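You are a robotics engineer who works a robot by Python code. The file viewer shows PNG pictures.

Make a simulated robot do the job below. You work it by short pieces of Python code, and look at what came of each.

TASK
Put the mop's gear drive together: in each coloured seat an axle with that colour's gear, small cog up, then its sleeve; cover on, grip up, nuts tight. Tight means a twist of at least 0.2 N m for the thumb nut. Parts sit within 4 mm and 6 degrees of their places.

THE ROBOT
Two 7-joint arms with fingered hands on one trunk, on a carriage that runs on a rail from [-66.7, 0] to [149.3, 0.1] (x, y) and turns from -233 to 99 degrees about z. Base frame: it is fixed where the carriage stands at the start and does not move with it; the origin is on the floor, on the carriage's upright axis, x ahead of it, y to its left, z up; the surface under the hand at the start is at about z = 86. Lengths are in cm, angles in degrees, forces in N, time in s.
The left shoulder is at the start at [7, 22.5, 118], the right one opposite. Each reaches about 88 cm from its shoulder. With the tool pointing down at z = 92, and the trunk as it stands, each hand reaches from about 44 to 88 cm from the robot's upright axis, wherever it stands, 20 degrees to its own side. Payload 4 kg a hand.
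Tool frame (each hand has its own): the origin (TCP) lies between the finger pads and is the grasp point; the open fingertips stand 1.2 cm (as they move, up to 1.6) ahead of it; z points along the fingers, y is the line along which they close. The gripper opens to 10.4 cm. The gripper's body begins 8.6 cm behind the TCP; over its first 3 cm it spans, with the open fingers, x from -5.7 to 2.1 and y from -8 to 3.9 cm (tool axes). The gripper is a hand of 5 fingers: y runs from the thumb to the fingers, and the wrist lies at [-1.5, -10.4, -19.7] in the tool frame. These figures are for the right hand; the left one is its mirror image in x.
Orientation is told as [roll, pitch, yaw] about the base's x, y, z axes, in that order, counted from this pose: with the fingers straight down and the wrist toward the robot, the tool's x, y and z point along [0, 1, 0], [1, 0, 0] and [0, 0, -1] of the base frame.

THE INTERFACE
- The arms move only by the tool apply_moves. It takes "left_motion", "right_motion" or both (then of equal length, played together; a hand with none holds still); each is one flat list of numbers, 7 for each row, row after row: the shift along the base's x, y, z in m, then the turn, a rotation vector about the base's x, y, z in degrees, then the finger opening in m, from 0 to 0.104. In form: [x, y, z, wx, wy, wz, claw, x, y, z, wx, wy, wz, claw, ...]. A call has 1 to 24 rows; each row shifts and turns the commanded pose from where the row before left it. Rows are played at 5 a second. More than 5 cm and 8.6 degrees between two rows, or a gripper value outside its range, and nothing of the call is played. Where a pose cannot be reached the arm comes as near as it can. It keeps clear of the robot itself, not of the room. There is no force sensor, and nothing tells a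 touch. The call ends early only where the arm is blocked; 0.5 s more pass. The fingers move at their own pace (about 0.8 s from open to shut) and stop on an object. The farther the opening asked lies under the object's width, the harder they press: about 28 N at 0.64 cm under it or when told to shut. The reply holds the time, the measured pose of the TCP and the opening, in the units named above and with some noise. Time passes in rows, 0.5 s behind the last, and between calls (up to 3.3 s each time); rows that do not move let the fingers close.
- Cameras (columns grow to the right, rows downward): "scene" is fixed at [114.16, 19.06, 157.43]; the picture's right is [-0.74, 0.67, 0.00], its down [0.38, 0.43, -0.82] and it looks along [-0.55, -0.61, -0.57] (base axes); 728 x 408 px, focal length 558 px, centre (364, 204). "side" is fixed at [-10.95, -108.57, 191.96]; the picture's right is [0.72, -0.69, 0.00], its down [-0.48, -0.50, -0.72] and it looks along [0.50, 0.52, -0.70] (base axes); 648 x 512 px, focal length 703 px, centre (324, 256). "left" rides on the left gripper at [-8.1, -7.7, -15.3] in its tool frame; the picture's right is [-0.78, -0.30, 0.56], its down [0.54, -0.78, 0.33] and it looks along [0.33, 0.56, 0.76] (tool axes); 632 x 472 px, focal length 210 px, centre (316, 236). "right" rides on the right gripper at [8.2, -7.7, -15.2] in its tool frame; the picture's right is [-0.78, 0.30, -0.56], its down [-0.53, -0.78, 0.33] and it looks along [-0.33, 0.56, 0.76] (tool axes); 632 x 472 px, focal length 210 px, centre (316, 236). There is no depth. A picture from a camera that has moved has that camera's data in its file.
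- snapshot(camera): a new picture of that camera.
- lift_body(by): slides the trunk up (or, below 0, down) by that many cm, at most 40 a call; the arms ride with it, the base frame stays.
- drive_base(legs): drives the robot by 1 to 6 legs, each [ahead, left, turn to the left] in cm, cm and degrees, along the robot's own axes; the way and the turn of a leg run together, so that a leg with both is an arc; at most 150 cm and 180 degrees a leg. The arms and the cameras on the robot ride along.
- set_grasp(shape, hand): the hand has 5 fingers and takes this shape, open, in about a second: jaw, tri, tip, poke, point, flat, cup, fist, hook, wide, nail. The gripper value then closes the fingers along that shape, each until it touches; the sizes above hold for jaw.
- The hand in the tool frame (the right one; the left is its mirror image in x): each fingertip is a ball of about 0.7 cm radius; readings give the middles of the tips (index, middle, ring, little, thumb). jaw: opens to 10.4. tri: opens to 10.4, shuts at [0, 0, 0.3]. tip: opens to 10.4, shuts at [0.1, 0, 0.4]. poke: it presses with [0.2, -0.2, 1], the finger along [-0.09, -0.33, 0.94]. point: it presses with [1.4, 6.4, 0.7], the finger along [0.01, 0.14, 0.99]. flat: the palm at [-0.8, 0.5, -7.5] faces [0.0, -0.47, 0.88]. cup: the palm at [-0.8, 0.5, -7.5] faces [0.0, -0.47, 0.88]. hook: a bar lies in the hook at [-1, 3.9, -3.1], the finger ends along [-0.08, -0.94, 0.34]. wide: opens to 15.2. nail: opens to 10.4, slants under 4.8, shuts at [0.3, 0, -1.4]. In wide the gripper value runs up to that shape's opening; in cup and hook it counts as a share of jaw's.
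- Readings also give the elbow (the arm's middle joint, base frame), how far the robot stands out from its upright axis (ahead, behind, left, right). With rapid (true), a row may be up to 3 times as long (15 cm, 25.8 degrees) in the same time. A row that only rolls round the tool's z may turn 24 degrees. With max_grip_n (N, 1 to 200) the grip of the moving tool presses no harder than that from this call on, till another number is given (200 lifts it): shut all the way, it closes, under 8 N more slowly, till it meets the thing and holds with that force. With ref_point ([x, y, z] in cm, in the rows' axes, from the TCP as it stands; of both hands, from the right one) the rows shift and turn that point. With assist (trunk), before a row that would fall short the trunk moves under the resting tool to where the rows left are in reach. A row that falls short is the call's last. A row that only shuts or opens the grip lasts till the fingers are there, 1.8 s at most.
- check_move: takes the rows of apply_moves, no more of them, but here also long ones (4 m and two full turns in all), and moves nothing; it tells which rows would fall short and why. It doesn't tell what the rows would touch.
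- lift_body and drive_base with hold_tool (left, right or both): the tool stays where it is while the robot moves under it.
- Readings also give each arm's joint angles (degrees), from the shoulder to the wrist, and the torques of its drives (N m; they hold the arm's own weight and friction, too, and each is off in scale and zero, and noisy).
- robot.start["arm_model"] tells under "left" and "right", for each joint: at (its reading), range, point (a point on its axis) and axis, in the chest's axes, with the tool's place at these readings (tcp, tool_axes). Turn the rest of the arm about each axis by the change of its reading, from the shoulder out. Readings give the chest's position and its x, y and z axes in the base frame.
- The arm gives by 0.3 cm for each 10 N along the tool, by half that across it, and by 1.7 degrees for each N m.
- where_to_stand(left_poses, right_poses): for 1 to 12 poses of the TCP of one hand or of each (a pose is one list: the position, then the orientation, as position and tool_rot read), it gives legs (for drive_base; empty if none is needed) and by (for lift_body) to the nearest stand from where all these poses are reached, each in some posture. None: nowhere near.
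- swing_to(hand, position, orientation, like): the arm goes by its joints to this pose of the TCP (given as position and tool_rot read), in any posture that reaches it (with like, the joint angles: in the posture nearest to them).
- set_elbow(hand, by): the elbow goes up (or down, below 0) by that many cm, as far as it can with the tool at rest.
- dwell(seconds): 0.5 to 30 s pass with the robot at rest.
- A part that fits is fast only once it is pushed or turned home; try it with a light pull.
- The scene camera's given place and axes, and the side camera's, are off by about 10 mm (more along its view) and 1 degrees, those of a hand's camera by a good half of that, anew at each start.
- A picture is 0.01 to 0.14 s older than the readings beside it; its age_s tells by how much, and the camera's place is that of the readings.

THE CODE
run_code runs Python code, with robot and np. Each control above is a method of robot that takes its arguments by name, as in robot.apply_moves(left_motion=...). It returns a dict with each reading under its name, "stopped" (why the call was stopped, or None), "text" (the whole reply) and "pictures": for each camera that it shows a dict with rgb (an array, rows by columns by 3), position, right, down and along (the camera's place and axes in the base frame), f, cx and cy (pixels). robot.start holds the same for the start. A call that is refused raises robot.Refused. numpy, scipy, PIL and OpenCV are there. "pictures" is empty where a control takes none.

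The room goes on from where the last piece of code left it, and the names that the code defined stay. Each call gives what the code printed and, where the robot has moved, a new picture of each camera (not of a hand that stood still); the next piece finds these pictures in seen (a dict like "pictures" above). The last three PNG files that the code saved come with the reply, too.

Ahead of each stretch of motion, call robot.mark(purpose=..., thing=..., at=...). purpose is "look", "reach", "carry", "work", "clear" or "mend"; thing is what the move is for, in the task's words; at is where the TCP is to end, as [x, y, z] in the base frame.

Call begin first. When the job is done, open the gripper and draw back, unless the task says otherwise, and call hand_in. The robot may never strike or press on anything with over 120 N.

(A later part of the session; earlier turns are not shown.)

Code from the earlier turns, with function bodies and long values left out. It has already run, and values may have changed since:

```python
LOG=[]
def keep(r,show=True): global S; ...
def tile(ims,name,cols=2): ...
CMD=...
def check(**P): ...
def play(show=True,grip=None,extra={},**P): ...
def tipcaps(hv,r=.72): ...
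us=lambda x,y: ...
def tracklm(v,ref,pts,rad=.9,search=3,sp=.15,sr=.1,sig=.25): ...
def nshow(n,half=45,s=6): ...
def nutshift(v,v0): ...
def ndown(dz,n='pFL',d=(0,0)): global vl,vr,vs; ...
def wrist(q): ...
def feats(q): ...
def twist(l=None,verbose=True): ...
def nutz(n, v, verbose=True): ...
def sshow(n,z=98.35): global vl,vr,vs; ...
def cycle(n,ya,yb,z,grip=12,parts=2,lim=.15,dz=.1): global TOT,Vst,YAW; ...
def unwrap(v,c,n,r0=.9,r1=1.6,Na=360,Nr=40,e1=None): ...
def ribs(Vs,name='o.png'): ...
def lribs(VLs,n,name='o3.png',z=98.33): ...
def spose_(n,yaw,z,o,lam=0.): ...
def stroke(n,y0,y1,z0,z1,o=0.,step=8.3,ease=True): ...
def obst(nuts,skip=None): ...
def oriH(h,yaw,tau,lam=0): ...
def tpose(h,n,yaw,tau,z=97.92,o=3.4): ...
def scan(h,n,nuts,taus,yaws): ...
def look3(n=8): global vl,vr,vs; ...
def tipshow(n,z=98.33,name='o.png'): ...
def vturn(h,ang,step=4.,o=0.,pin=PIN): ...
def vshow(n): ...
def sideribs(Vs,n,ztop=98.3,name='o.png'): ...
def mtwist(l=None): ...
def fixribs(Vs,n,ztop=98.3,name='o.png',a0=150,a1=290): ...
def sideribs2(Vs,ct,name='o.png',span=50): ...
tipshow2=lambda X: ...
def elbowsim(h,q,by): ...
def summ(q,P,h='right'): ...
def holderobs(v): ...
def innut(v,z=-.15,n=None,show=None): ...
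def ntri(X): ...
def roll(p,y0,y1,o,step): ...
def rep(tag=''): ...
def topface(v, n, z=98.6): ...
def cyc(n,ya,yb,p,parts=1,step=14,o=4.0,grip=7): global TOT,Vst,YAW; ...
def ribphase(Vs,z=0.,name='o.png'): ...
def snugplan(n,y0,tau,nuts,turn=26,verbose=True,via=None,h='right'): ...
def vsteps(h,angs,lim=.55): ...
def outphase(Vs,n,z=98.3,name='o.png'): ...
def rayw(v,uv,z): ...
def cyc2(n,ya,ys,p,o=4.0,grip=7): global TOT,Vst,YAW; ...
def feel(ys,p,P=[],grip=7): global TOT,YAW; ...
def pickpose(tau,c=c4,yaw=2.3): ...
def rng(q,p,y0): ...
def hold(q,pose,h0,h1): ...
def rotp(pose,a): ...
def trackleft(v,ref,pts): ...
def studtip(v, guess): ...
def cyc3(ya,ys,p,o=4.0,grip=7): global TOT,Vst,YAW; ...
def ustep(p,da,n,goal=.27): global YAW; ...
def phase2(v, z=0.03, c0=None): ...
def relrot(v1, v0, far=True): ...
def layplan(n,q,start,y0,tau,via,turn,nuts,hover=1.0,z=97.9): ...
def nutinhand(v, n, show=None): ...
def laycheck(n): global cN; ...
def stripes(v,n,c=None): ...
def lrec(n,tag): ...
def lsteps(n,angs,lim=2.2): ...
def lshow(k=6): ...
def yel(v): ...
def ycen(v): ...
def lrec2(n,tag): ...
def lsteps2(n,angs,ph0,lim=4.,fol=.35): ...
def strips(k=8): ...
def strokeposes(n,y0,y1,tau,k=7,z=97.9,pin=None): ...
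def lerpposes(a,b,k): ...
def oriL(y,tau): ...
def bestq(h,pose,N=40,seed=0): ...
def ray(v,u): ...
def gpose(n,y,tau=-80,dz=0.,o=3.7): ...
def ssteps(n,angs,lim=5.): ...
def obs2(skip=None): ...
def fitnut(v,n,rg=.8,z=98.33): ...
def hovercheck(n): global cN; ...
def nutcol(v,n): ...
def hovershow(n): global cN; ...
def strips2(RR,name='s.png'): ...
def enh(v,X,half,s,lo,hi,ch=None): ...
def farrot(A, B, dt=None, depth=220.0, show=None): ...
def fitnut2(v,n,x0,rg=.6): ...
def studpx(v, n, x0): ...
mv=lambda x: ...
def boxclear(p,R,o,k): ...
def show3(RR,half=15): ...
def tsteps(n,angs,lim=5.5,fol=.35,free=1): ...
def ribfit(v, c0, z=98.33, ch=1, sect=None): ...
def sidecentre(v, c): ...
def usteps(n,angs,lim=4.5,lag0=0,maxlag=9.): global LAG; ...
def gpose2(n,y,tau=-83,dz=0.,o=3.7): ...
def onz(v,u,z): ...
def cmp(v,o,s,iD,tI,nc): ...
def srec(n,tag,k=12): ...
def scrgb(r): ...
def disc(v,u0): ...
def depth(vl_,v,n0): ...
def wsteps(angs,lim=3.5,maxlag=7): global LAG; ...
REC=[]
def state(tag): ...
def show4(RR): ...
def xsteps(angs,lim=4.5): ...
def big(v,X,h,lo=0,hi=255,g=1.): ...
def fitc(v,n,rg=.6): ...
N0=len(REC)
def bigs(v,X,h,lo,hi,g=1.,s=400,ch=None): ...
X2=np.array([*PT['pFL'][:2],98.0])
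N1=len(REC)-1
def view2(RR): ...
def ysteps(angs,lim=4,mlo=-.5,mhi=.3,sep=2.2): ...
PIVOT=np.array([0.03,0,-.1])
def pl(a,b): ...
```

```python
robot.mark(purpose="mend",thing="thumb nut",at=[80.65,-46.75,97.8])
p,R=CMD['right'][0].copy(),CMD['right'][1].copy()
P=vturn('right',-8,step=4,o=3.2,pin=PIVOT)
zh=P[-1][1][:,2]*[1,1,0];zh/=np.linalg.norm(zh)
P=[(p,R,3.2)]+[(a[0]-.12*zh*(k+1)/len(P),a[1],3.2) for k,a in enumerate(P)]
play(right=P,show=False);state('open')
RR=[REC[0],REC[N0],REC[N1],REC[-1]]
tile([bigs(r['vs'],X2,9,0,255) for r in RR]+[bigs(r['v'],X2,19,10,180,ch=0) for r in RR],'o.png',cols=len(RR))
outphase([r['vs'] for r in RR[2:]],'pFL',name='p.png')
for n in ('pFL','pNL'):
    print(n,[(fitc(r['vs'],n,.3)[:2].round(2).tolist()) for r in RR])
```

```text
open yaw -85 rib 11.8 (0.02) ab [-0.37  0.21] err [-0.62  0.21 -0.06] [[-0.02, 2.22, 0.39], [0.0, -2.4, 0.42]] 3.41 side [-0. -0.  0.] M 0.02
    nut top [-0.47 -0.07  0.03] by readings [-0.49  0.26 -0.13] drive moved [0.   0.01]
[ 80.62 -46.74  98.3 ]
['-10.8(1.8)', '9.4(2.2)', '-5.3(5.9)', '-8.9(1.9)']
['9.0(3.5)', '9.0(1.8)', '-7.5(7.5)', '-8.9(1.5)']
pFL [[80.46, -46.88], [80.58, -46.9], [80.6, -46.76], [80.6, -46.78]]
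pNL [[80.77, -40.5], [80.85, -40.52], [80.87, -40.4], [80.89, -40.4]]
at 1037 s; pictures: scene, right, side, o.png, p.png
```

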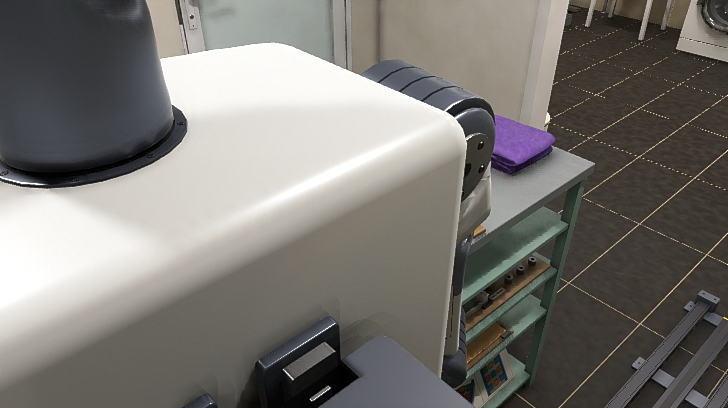

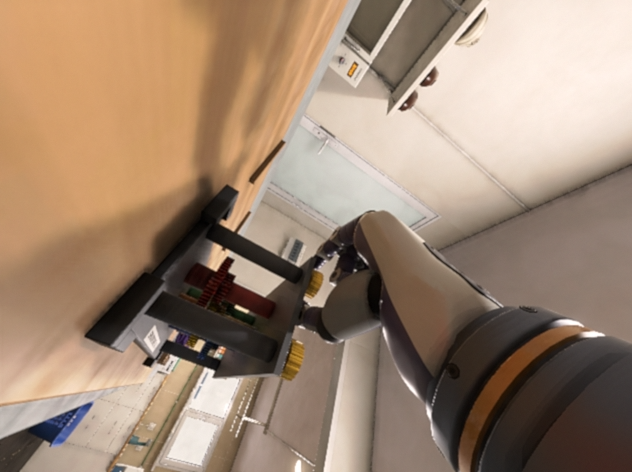

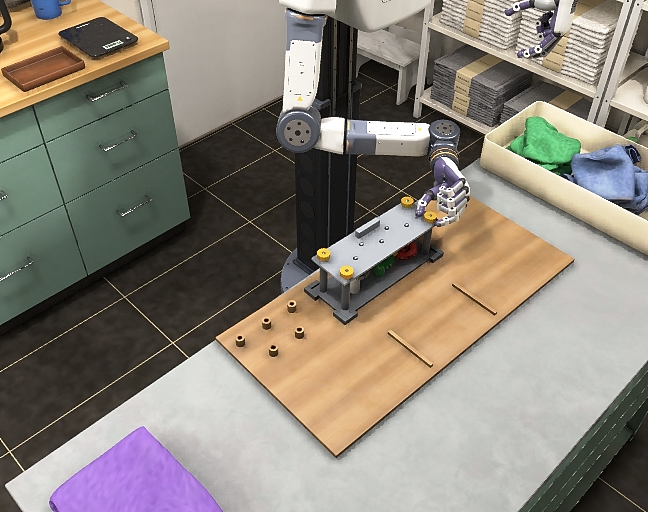

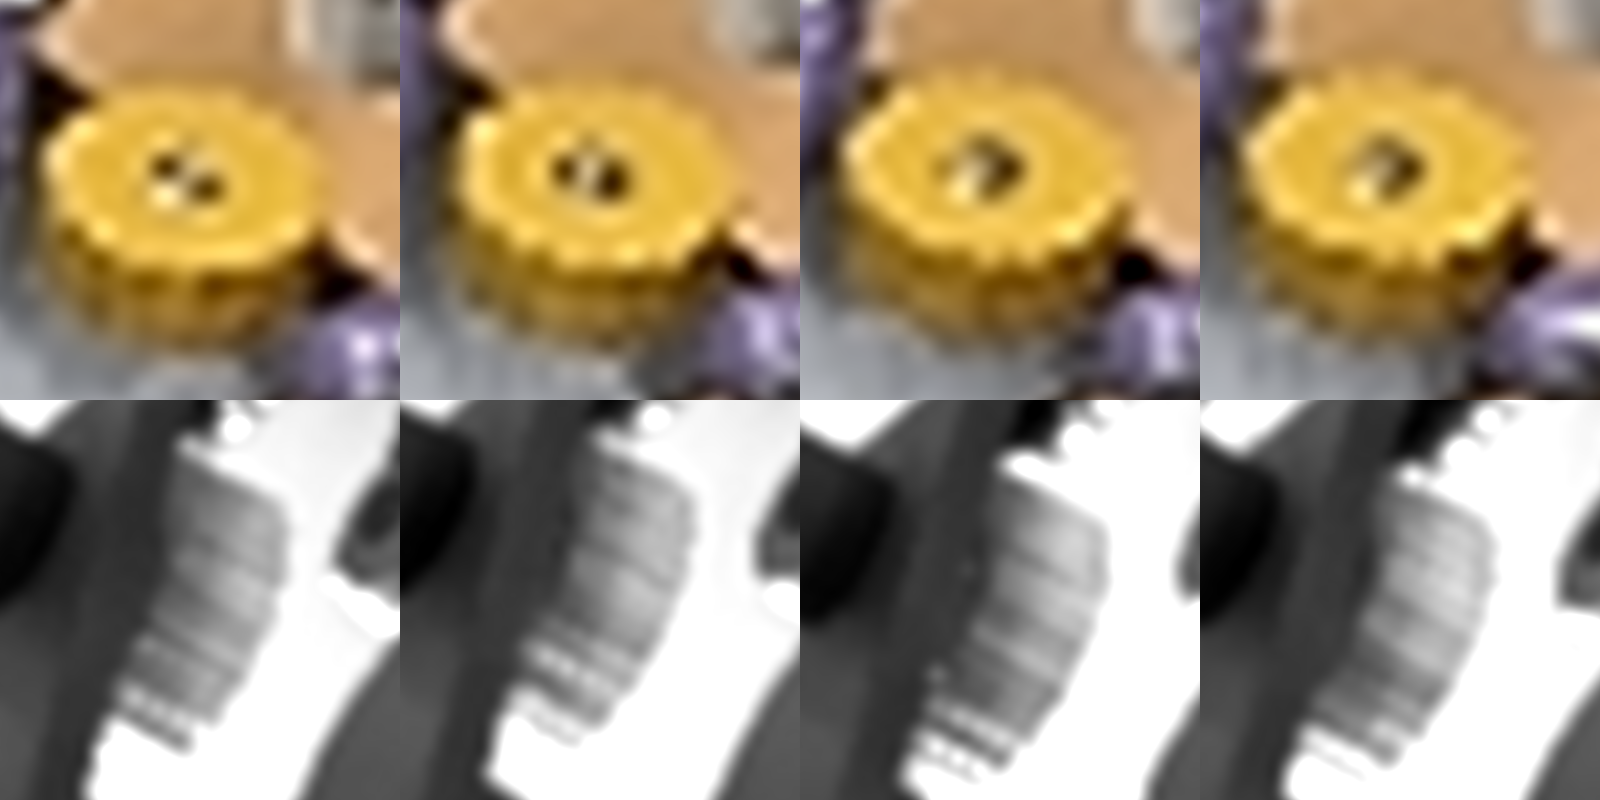

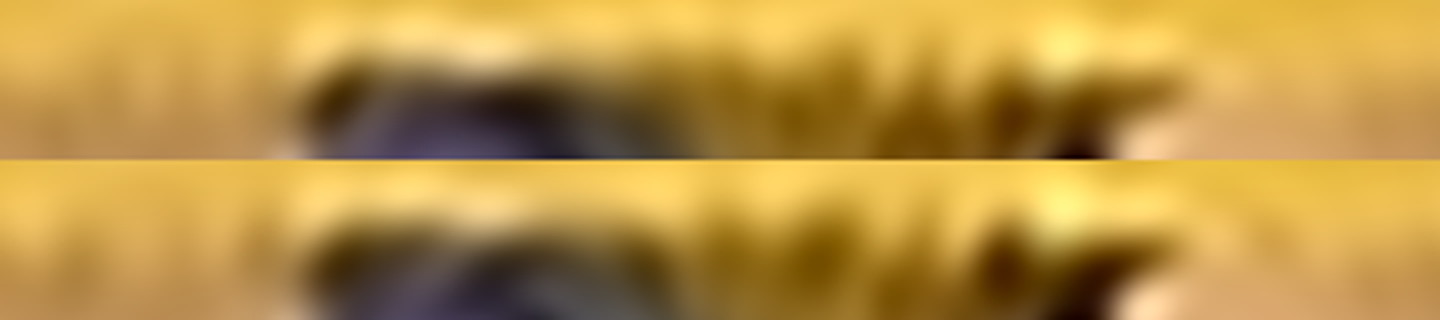

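```python
robot.mark(purpose="work",thing="thumb nut",at=[80.65,-46.75,97.8])
N2=len(REC)-1
p,R=CMD['right'][0].copy(),CMD['right'][1].copy()
play(right=[(p,R,0),(p,R,0)],grip=15,show=False);state('15 N')
r=REC[-1];T=np.array(S['right_fingertips'])[[0,4]]
PIVOT=np.array([0.03,-.05,0.])
if -.15<r['M']<.2 and T[0,1]-T[1,1]>2.3 and np.abs(T[:,0]).max()<.3: ysteps([4,4],mlo=-.35)
view2(REC[N2:])
outphase([r['vs'] for r in REC[N2:]],'pFL',name='p.png')
```

```text
15 N yaw -85 rib 5.6 (0.02) ab [-0.6   0.28] err [-0.98  0.04 -0.02] [[0.1, 1.21, 0.26], [0.01, -1.28, 0.18]] 1.46 side [ 1.7 -0.3  0. ] M 0.03
    nut top [-0.43 -0.11 -0.23] by readings [-0.55  0.05 -0.36] drive moved [-0.01  0.01]
turn yaw -89 rib 7.6 (0.02) ab [-0.65  0.3 ] err [-0.97  0.05 -0.05] [[0.1, 1.21, 0.26], [-0.05, -1.25, 0.26]] 1.37 side [ 1.   2.3 -1.3] M -0.60
    nut top [-0.42 -0.12 -0.29] by readings [-0.5   0.08 -0.43] drive moved [-0.   -0.01]
stop
[ 80.62 -46.74  98.3 ]
['9.0(3.5)', '9.0(1.8)', '-7.5(7.5)', '-8.9(1.5)']
['0.4(1.9)', '9.1(2.7)', '10.3(12.9)', '7.9(2.3)']
['2.9(5.1)', '8.9(2.7)', '7.9(8.5)', '2.9(1.5)']
at 1039 s; pictures: scene, right, side, o.png, p.png
```

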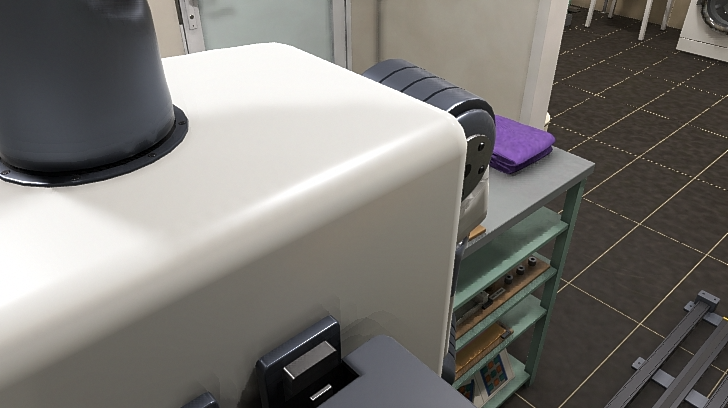

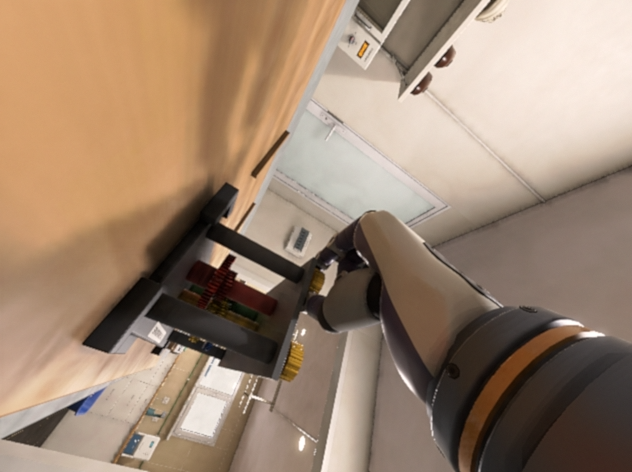

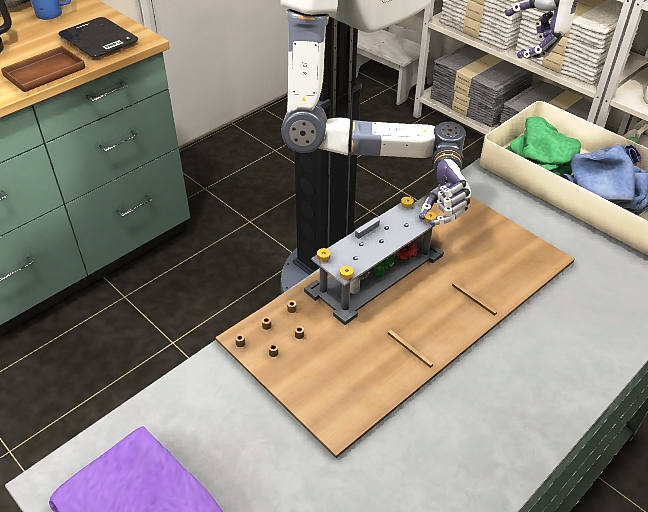

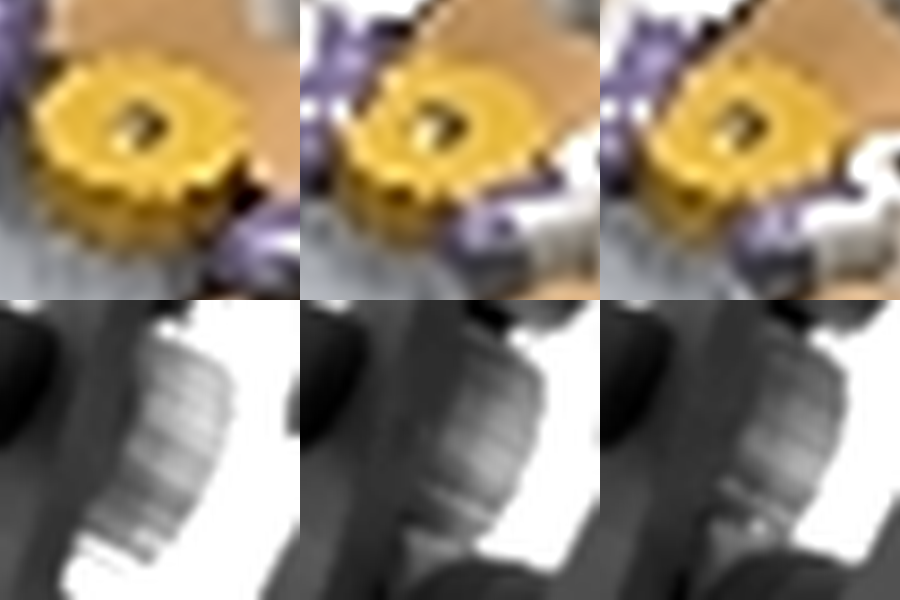

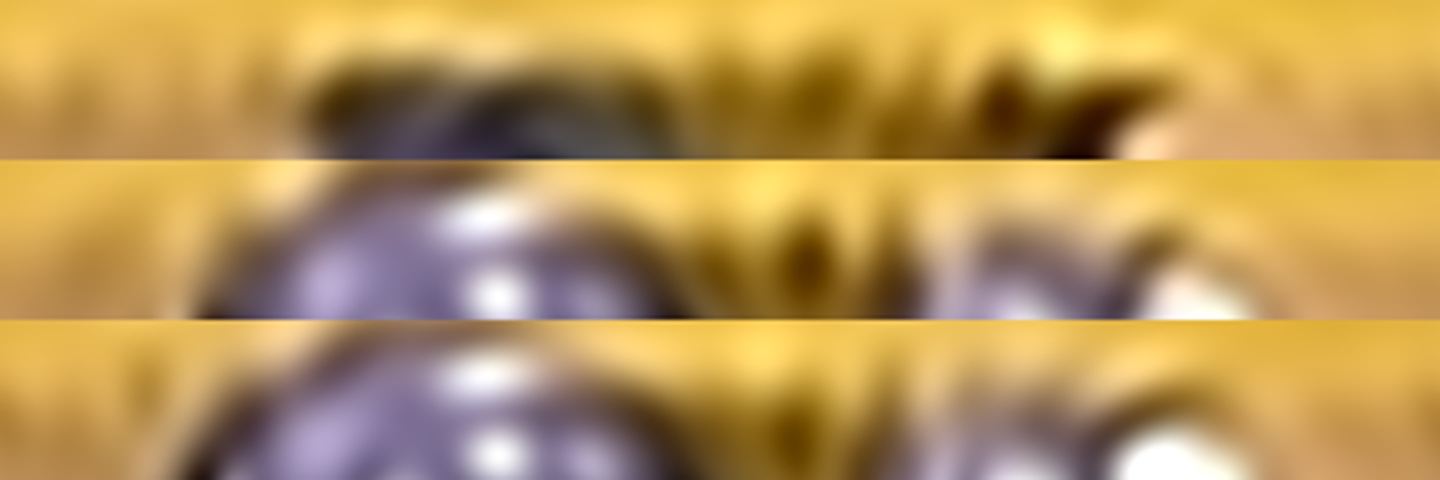

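```python
ysteps([4,4,4],lim=5,mlo=-.9)
view2(REC[-5:])
outphase([REC[N2]['vs']]+[r['vs'] for r in REC[-5:]],'pFL',name='p.png')
```

```text
turn yaw -93 rib 14.1 (0.02) ab [-0.66  0.3 ] err [-0.97  0.08 -0.04] [[0.1, 1.21, 0.26], [-0.05, -1.25, 0.26]] 1.39 side [ 1.8  1.5 -0.9] M -0.40
    nut top [-0.39 -0.1  -0.35] by readings [-0.51  0.18 -0.55] drive moved [-0.   -0.01]
turn yaw -97 rib 19.0 (0.04) ab [-0.59  0.04] err [-0.64  0.21  0.17] [[0.32, 1.42, 0.37], [-0.05, -1.25, 0.26]] 1.39 side [ 3.9  0.4 -0.5] M -0.17
    nut top [-0.29  0.02 -0.05] by readings [-0.39  0.14 -0.16] drive moved [-0.01 -0.03]
turn yaw -101 rib 21.5 (0.04) ab [-0.6   0.07] err [-0.59  0.18  0.17] [[0.46, 1.28, 0.37], [-0.05, -1.25, 0.26]] 1.36 side [ 4.5  0.3 -0.5] M -0.18
    nut top [-0.33 -0.04 -0.12] by readings [-0.56  0.08 -0.3 ] drive moved [-0.02 -0.  ]
[ 80.62 -46.74  98.3 ]
['9.0(3.5)', '9.0(1.8)', '-7.5(7.5)', '-8.9(1.5)']
['0.4(1.9)', '9.1(2.7)', '10.3(12.9)', '7.9(2.3)']
['2.9(5.1)', '8.9(2.7)', '7.9(8.5)', '2.9(1.5)']
['1.8(4.6)', '9.0(3.2)', '-1.5(2.3)', '8.1(1.1)']
['10.9(5.1)', '0.4(3.6)', '5.0(5.7)', '1.8(3.5)']
['-7.6(4.7)', '-0.9(1.8)', '3.6(8.1)', '2.4(2.4)']
at 1042 s; pictures: scene, right, side, o.png, p.png
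```

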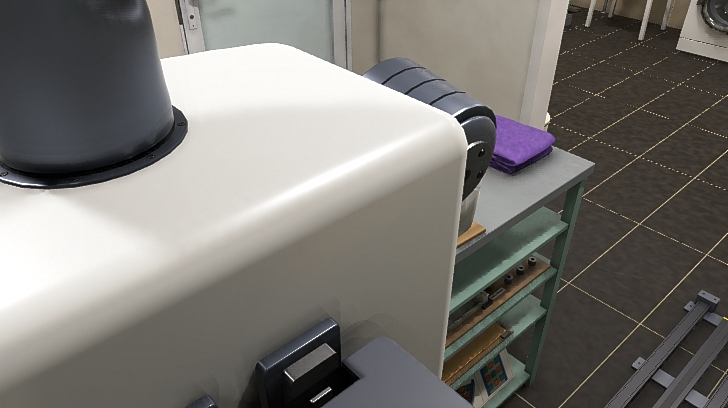

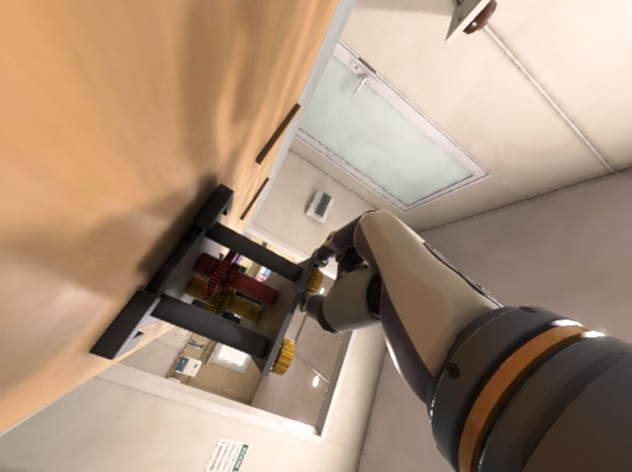

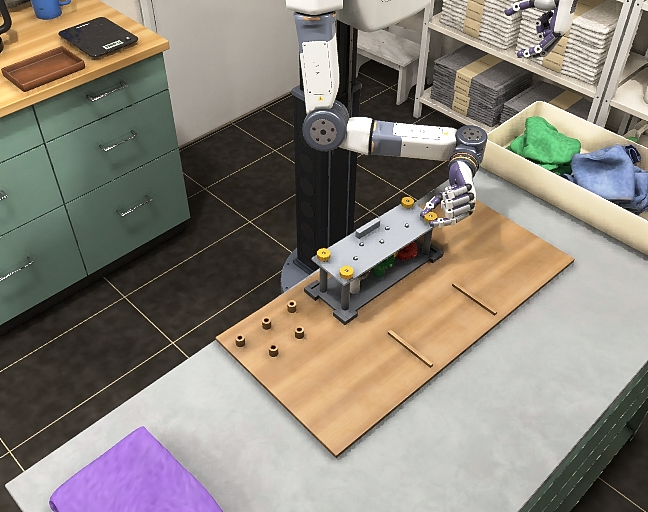

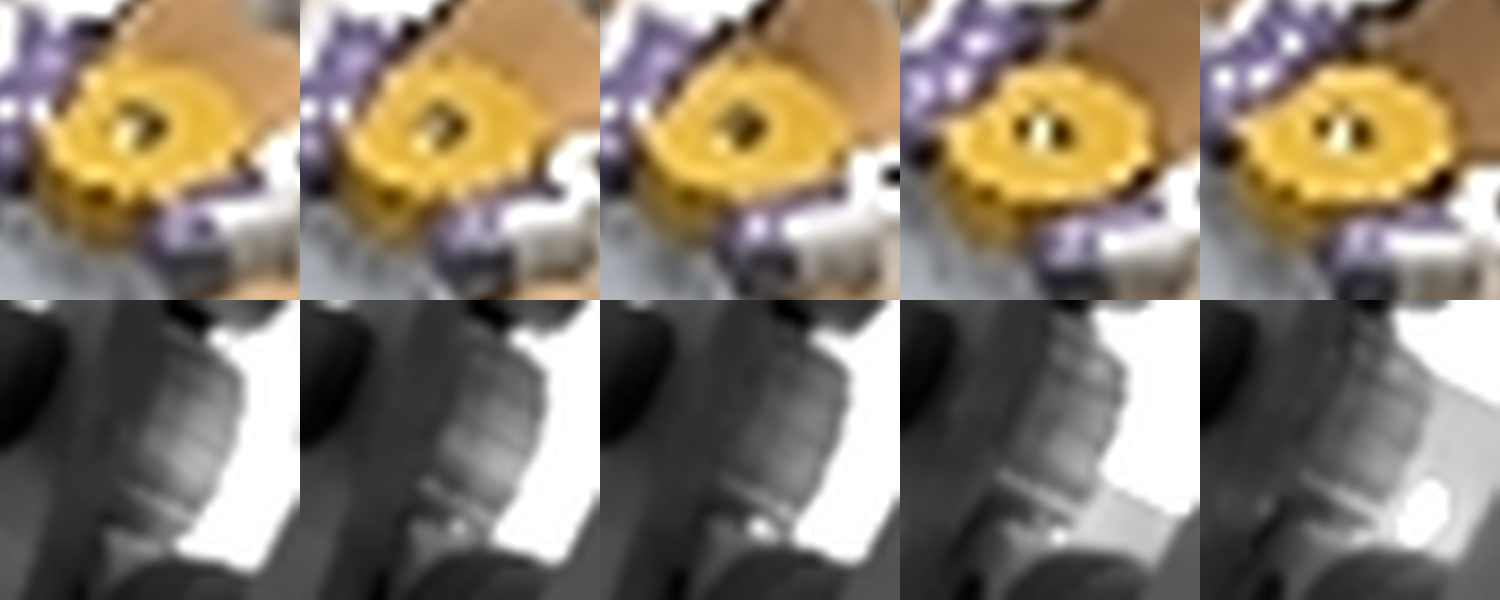

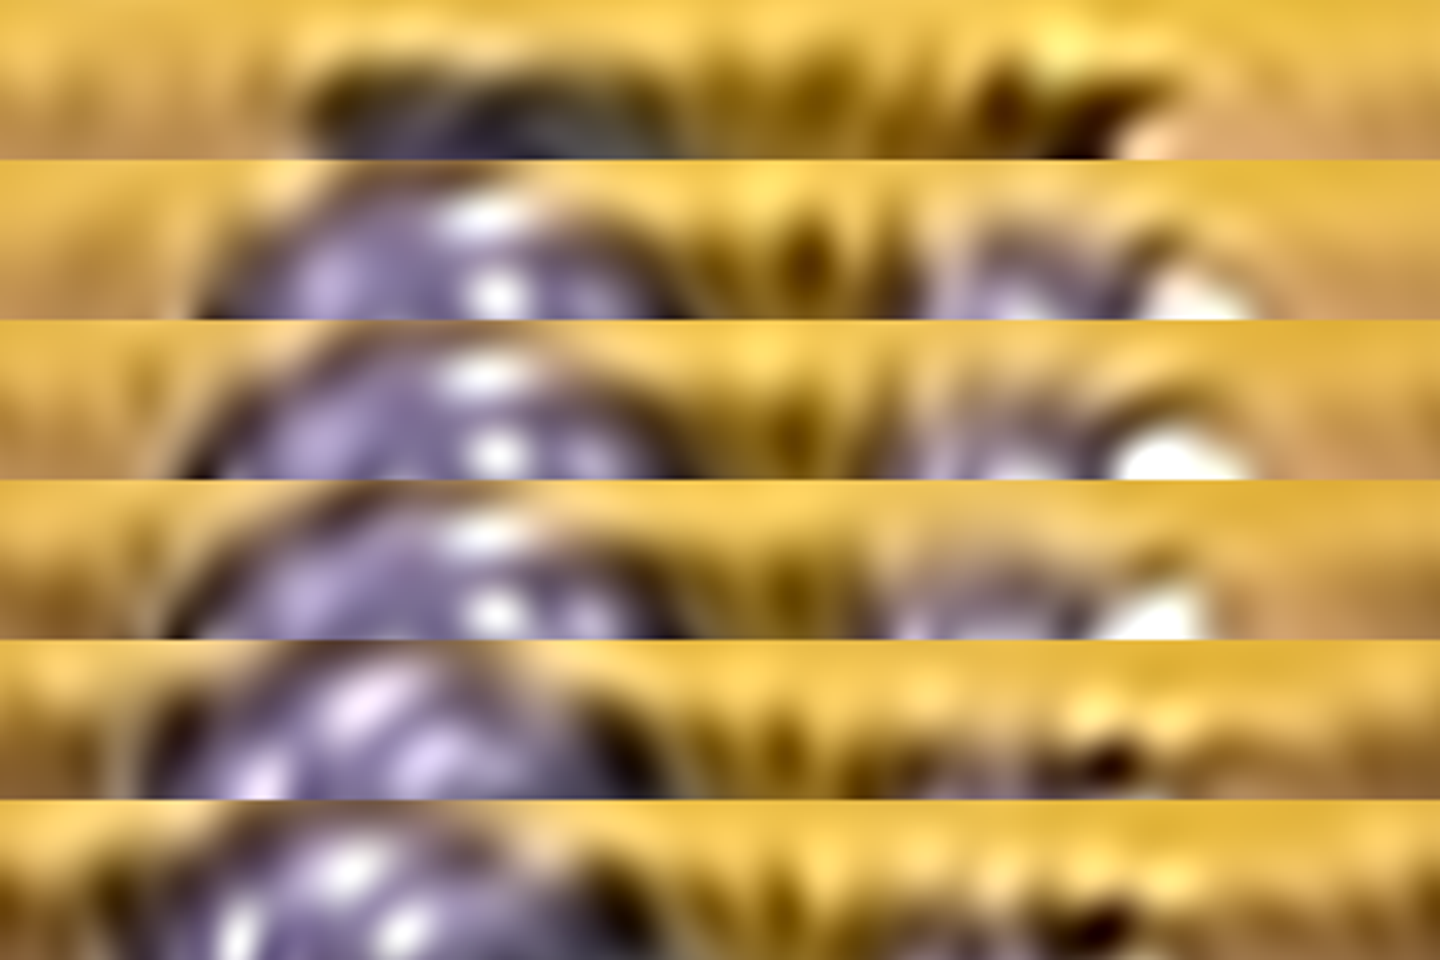

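```python
def ysteps(angs,lim=6.5,mlo=-.9,mhi=.25,sep=2.2,xl=.62):
    for a in angs:
        P=vturn('right',a,step=2.1,pin=PIVOT)
        if not check(right=P).startswith('every row'): print('out of reach');return False
        play(right=P,show=False);f=state('turn');T=np.array(S['right_fingertips'])[[0,4]];r=REC[-1]
        if np.linalg.norm(f)>lim or T[0,1]-T[1,1]<sep or np.abs(T[:,0]).max()>xl or np.linalg.norm(r['mv'])>.15 or not mlo<r['M']<mhi: print('stop');return False
    return True
ysteps([4,4])
print(S['right_joint angles'])
view2(REC[-5:])
outphase([REC[N2]['vs']]+[r['vs'] for r in REC[-5:]],'pFL',name='p.png')
```

```text
turn yaw -105 rib 3.3 (0.05) ab [-0.54  0.07] err [-0.61  0.17  0.17] [[0.46, 1.28, 0.37], [-0.03, -1.43, 0.3]] 1.35 side [ 4.   0.  -0.3] M -0.09
    nut top [-0.35 -0.01 -0.08] by readings [-0.41  0.1  -0.17] drive moved [-0.02 -0.  ]
turn yaw -109 rib 7.8 (0.04) ab [-0.55  0.07] err [-0.59  0.19  0.18] [[0.46, 1.28, 0.37], [-0.03, -1.43, 0.3]] 1.36 side [ 3.   0.1 -0.3] M -0.09
    nut top [-0.33 -0.02 -0.09] by readings [-0.42  0.09 -0.19] drive moved [-0.02 -0.02]
[13.5, 4.3, -35.3, 80.4, -73.0, -105.5, 6.8]
[ 80.62 -46.74  98.3 ]
['9.0(3.5)', '9.0(1.8)', '-7.5(7.5)', '-8.9(1.5)']
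['1.8(4.6)', '9.0(3.2)', '-1.5(2.3)', '8.1(1.1)']
['10.9(5.1)', '0.4(3.6)', '5.0(5.7)', '1.8(3.5)']
['-7.6(4.7)', '-0.9(1.8)', '3.6(8.1)', '2.4(2.4)']
['8.1(1.9)', '-9.8(0.7)', '3.1(4.1)', '2.6(2.2)']
['7.1(7.4)', '9.3(1.9)', '-7.7(5.6)', '9.7(1.0)']
at 1044 s; pictures: scene, right, side, o.png, p.png
```

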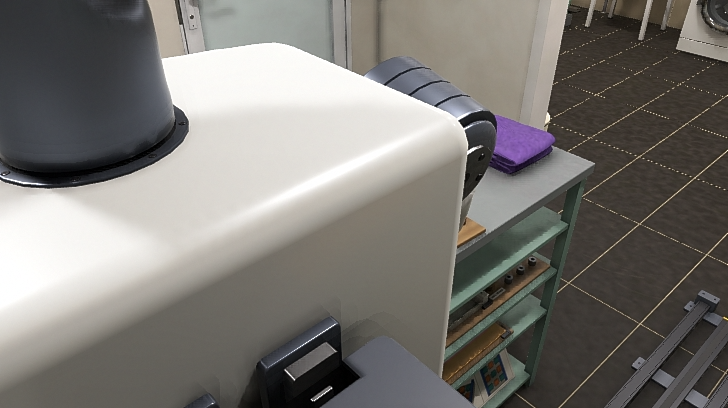

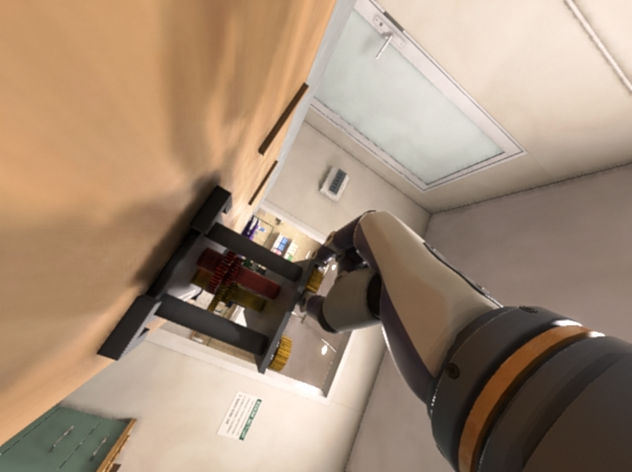

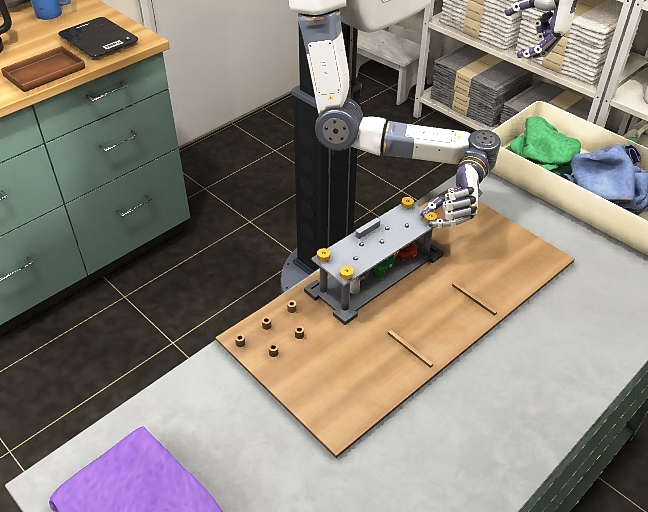

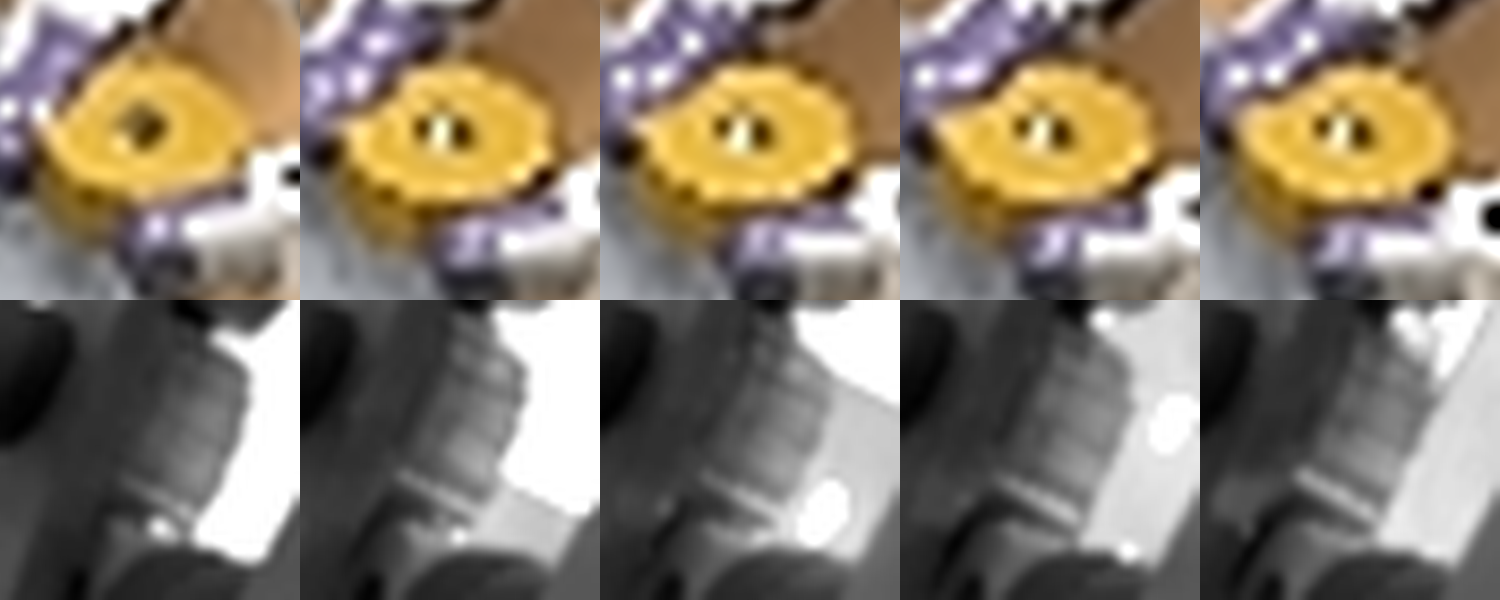

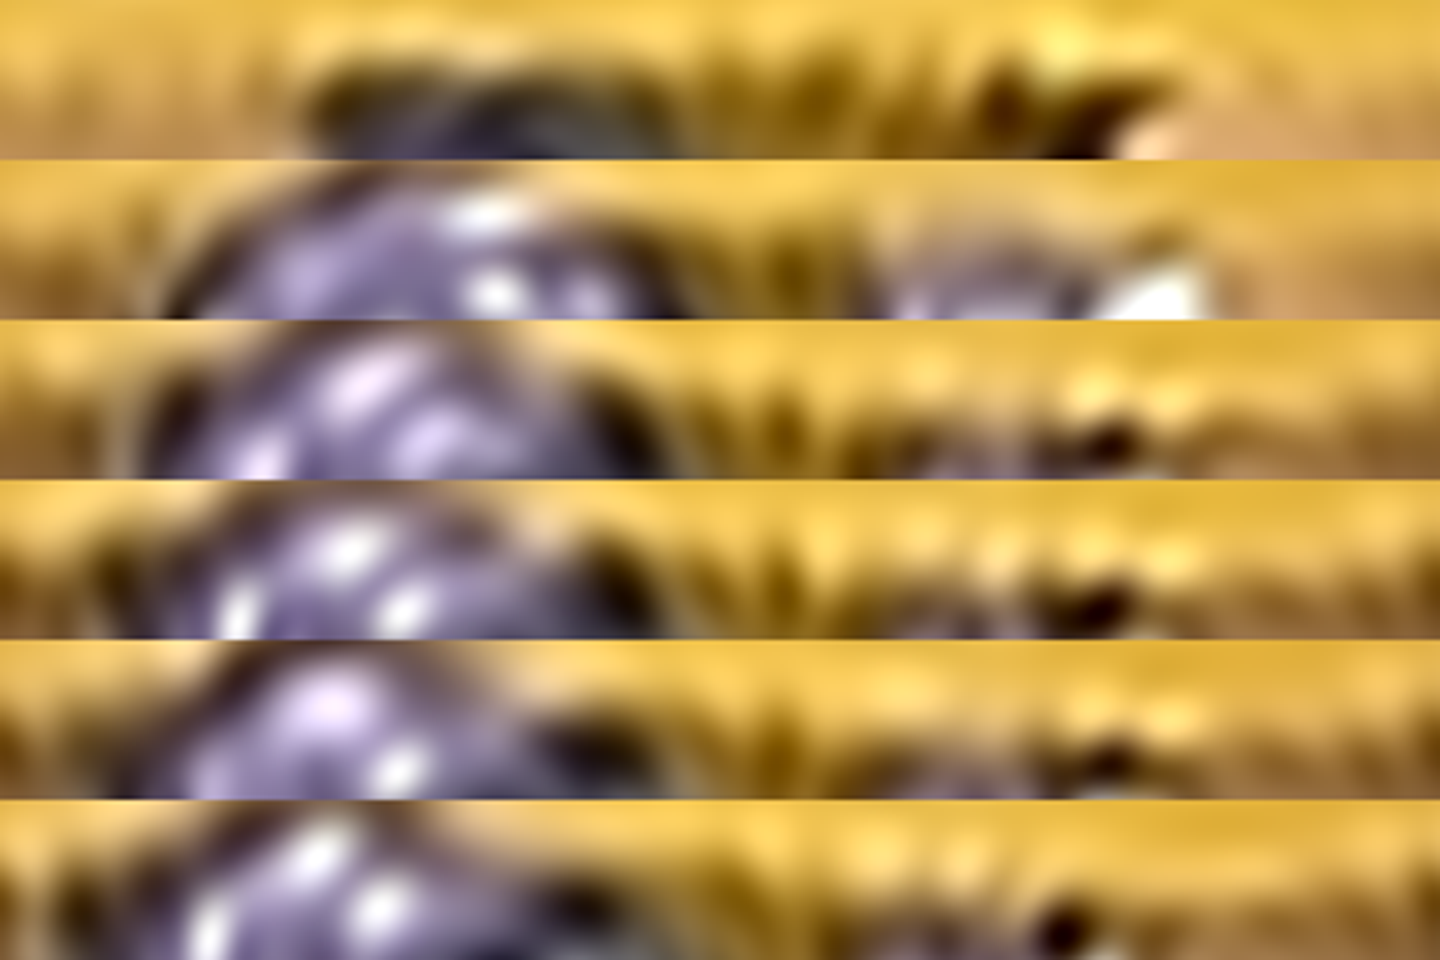

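```python
print([ (j['range']) for j in robot.start['arm_model']['right']['joints']] if 'joints' in robot.start['arm_model']['right'] else list(robot.start['arm_model']['right'].keys()))
ysteps([4,4])
print(S['right_joint angles'])
view2(REC[-5:])
outphase([REC[N2]['vs']]+[r['vs'] for r in REC[-5:]],'pFL',name='p.png')
```

```text
['at', 'range', 'point', 'axis', 'slides', 'tcp', 'tool_axes']
turn yaw -113 rib 11.6 (0.05) ab [-0.54  0.08] err [-0.57  0.18  0.18] [[0.46, 1.28, 0.37], [-0.03, -1.43, 0.3]] 1.37 side [ 3.   0.2 -0.3] M -0.12
    nut top [-0.36  0.   -0.05] by readings [-0.38  0.12 -0.12] drive moved [-0.02 -0.01]
turn yaw -117 rib 16.1 (0.04) ab [-0.52  0.08] err [-0.75  0.09  0.24] [[0.46, 1.28, 0.37], [-0.03, -1.43, 0.3]] 1.36 side [ 3.1 -0.2 -0.1] M -0.03
    nut top [-0.29 -0.09 -0.16] by readings [-0.32  0.08 -0.26] drive moved [-0.02 -0.01]
[17.2, 1.0, -32.2, 73.8, -73.6, -110.0, 8.3]
[ 80.62 -46.74  98.3 ]
['9.0(3.5)', '9.0(1.8)', '-7.5(7.5)', '-8.9(1.5)']
['-7.6(4.7)', '-0.9(1.8)', '3.6(8.1)', '2.4(2.4)']
['8.1(1.9)', '-9.8(0.7)', '3.1(4.1)', '2.6(2.2)']
['7.1(7.4)', '9.3(1.9)', '-7.7(5.6)', '9.7(1.0)']
['7.7(1.9)', '9.4(1.5)', '-8.2(7.9)', '2.2(0.6)']
['-4.2(6.4)', '-4.8(3.0)', '9.2(3.8)', '3.6(1.5)']
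at 1045 s; pictures: scene, right, side, o.png, p.png
```

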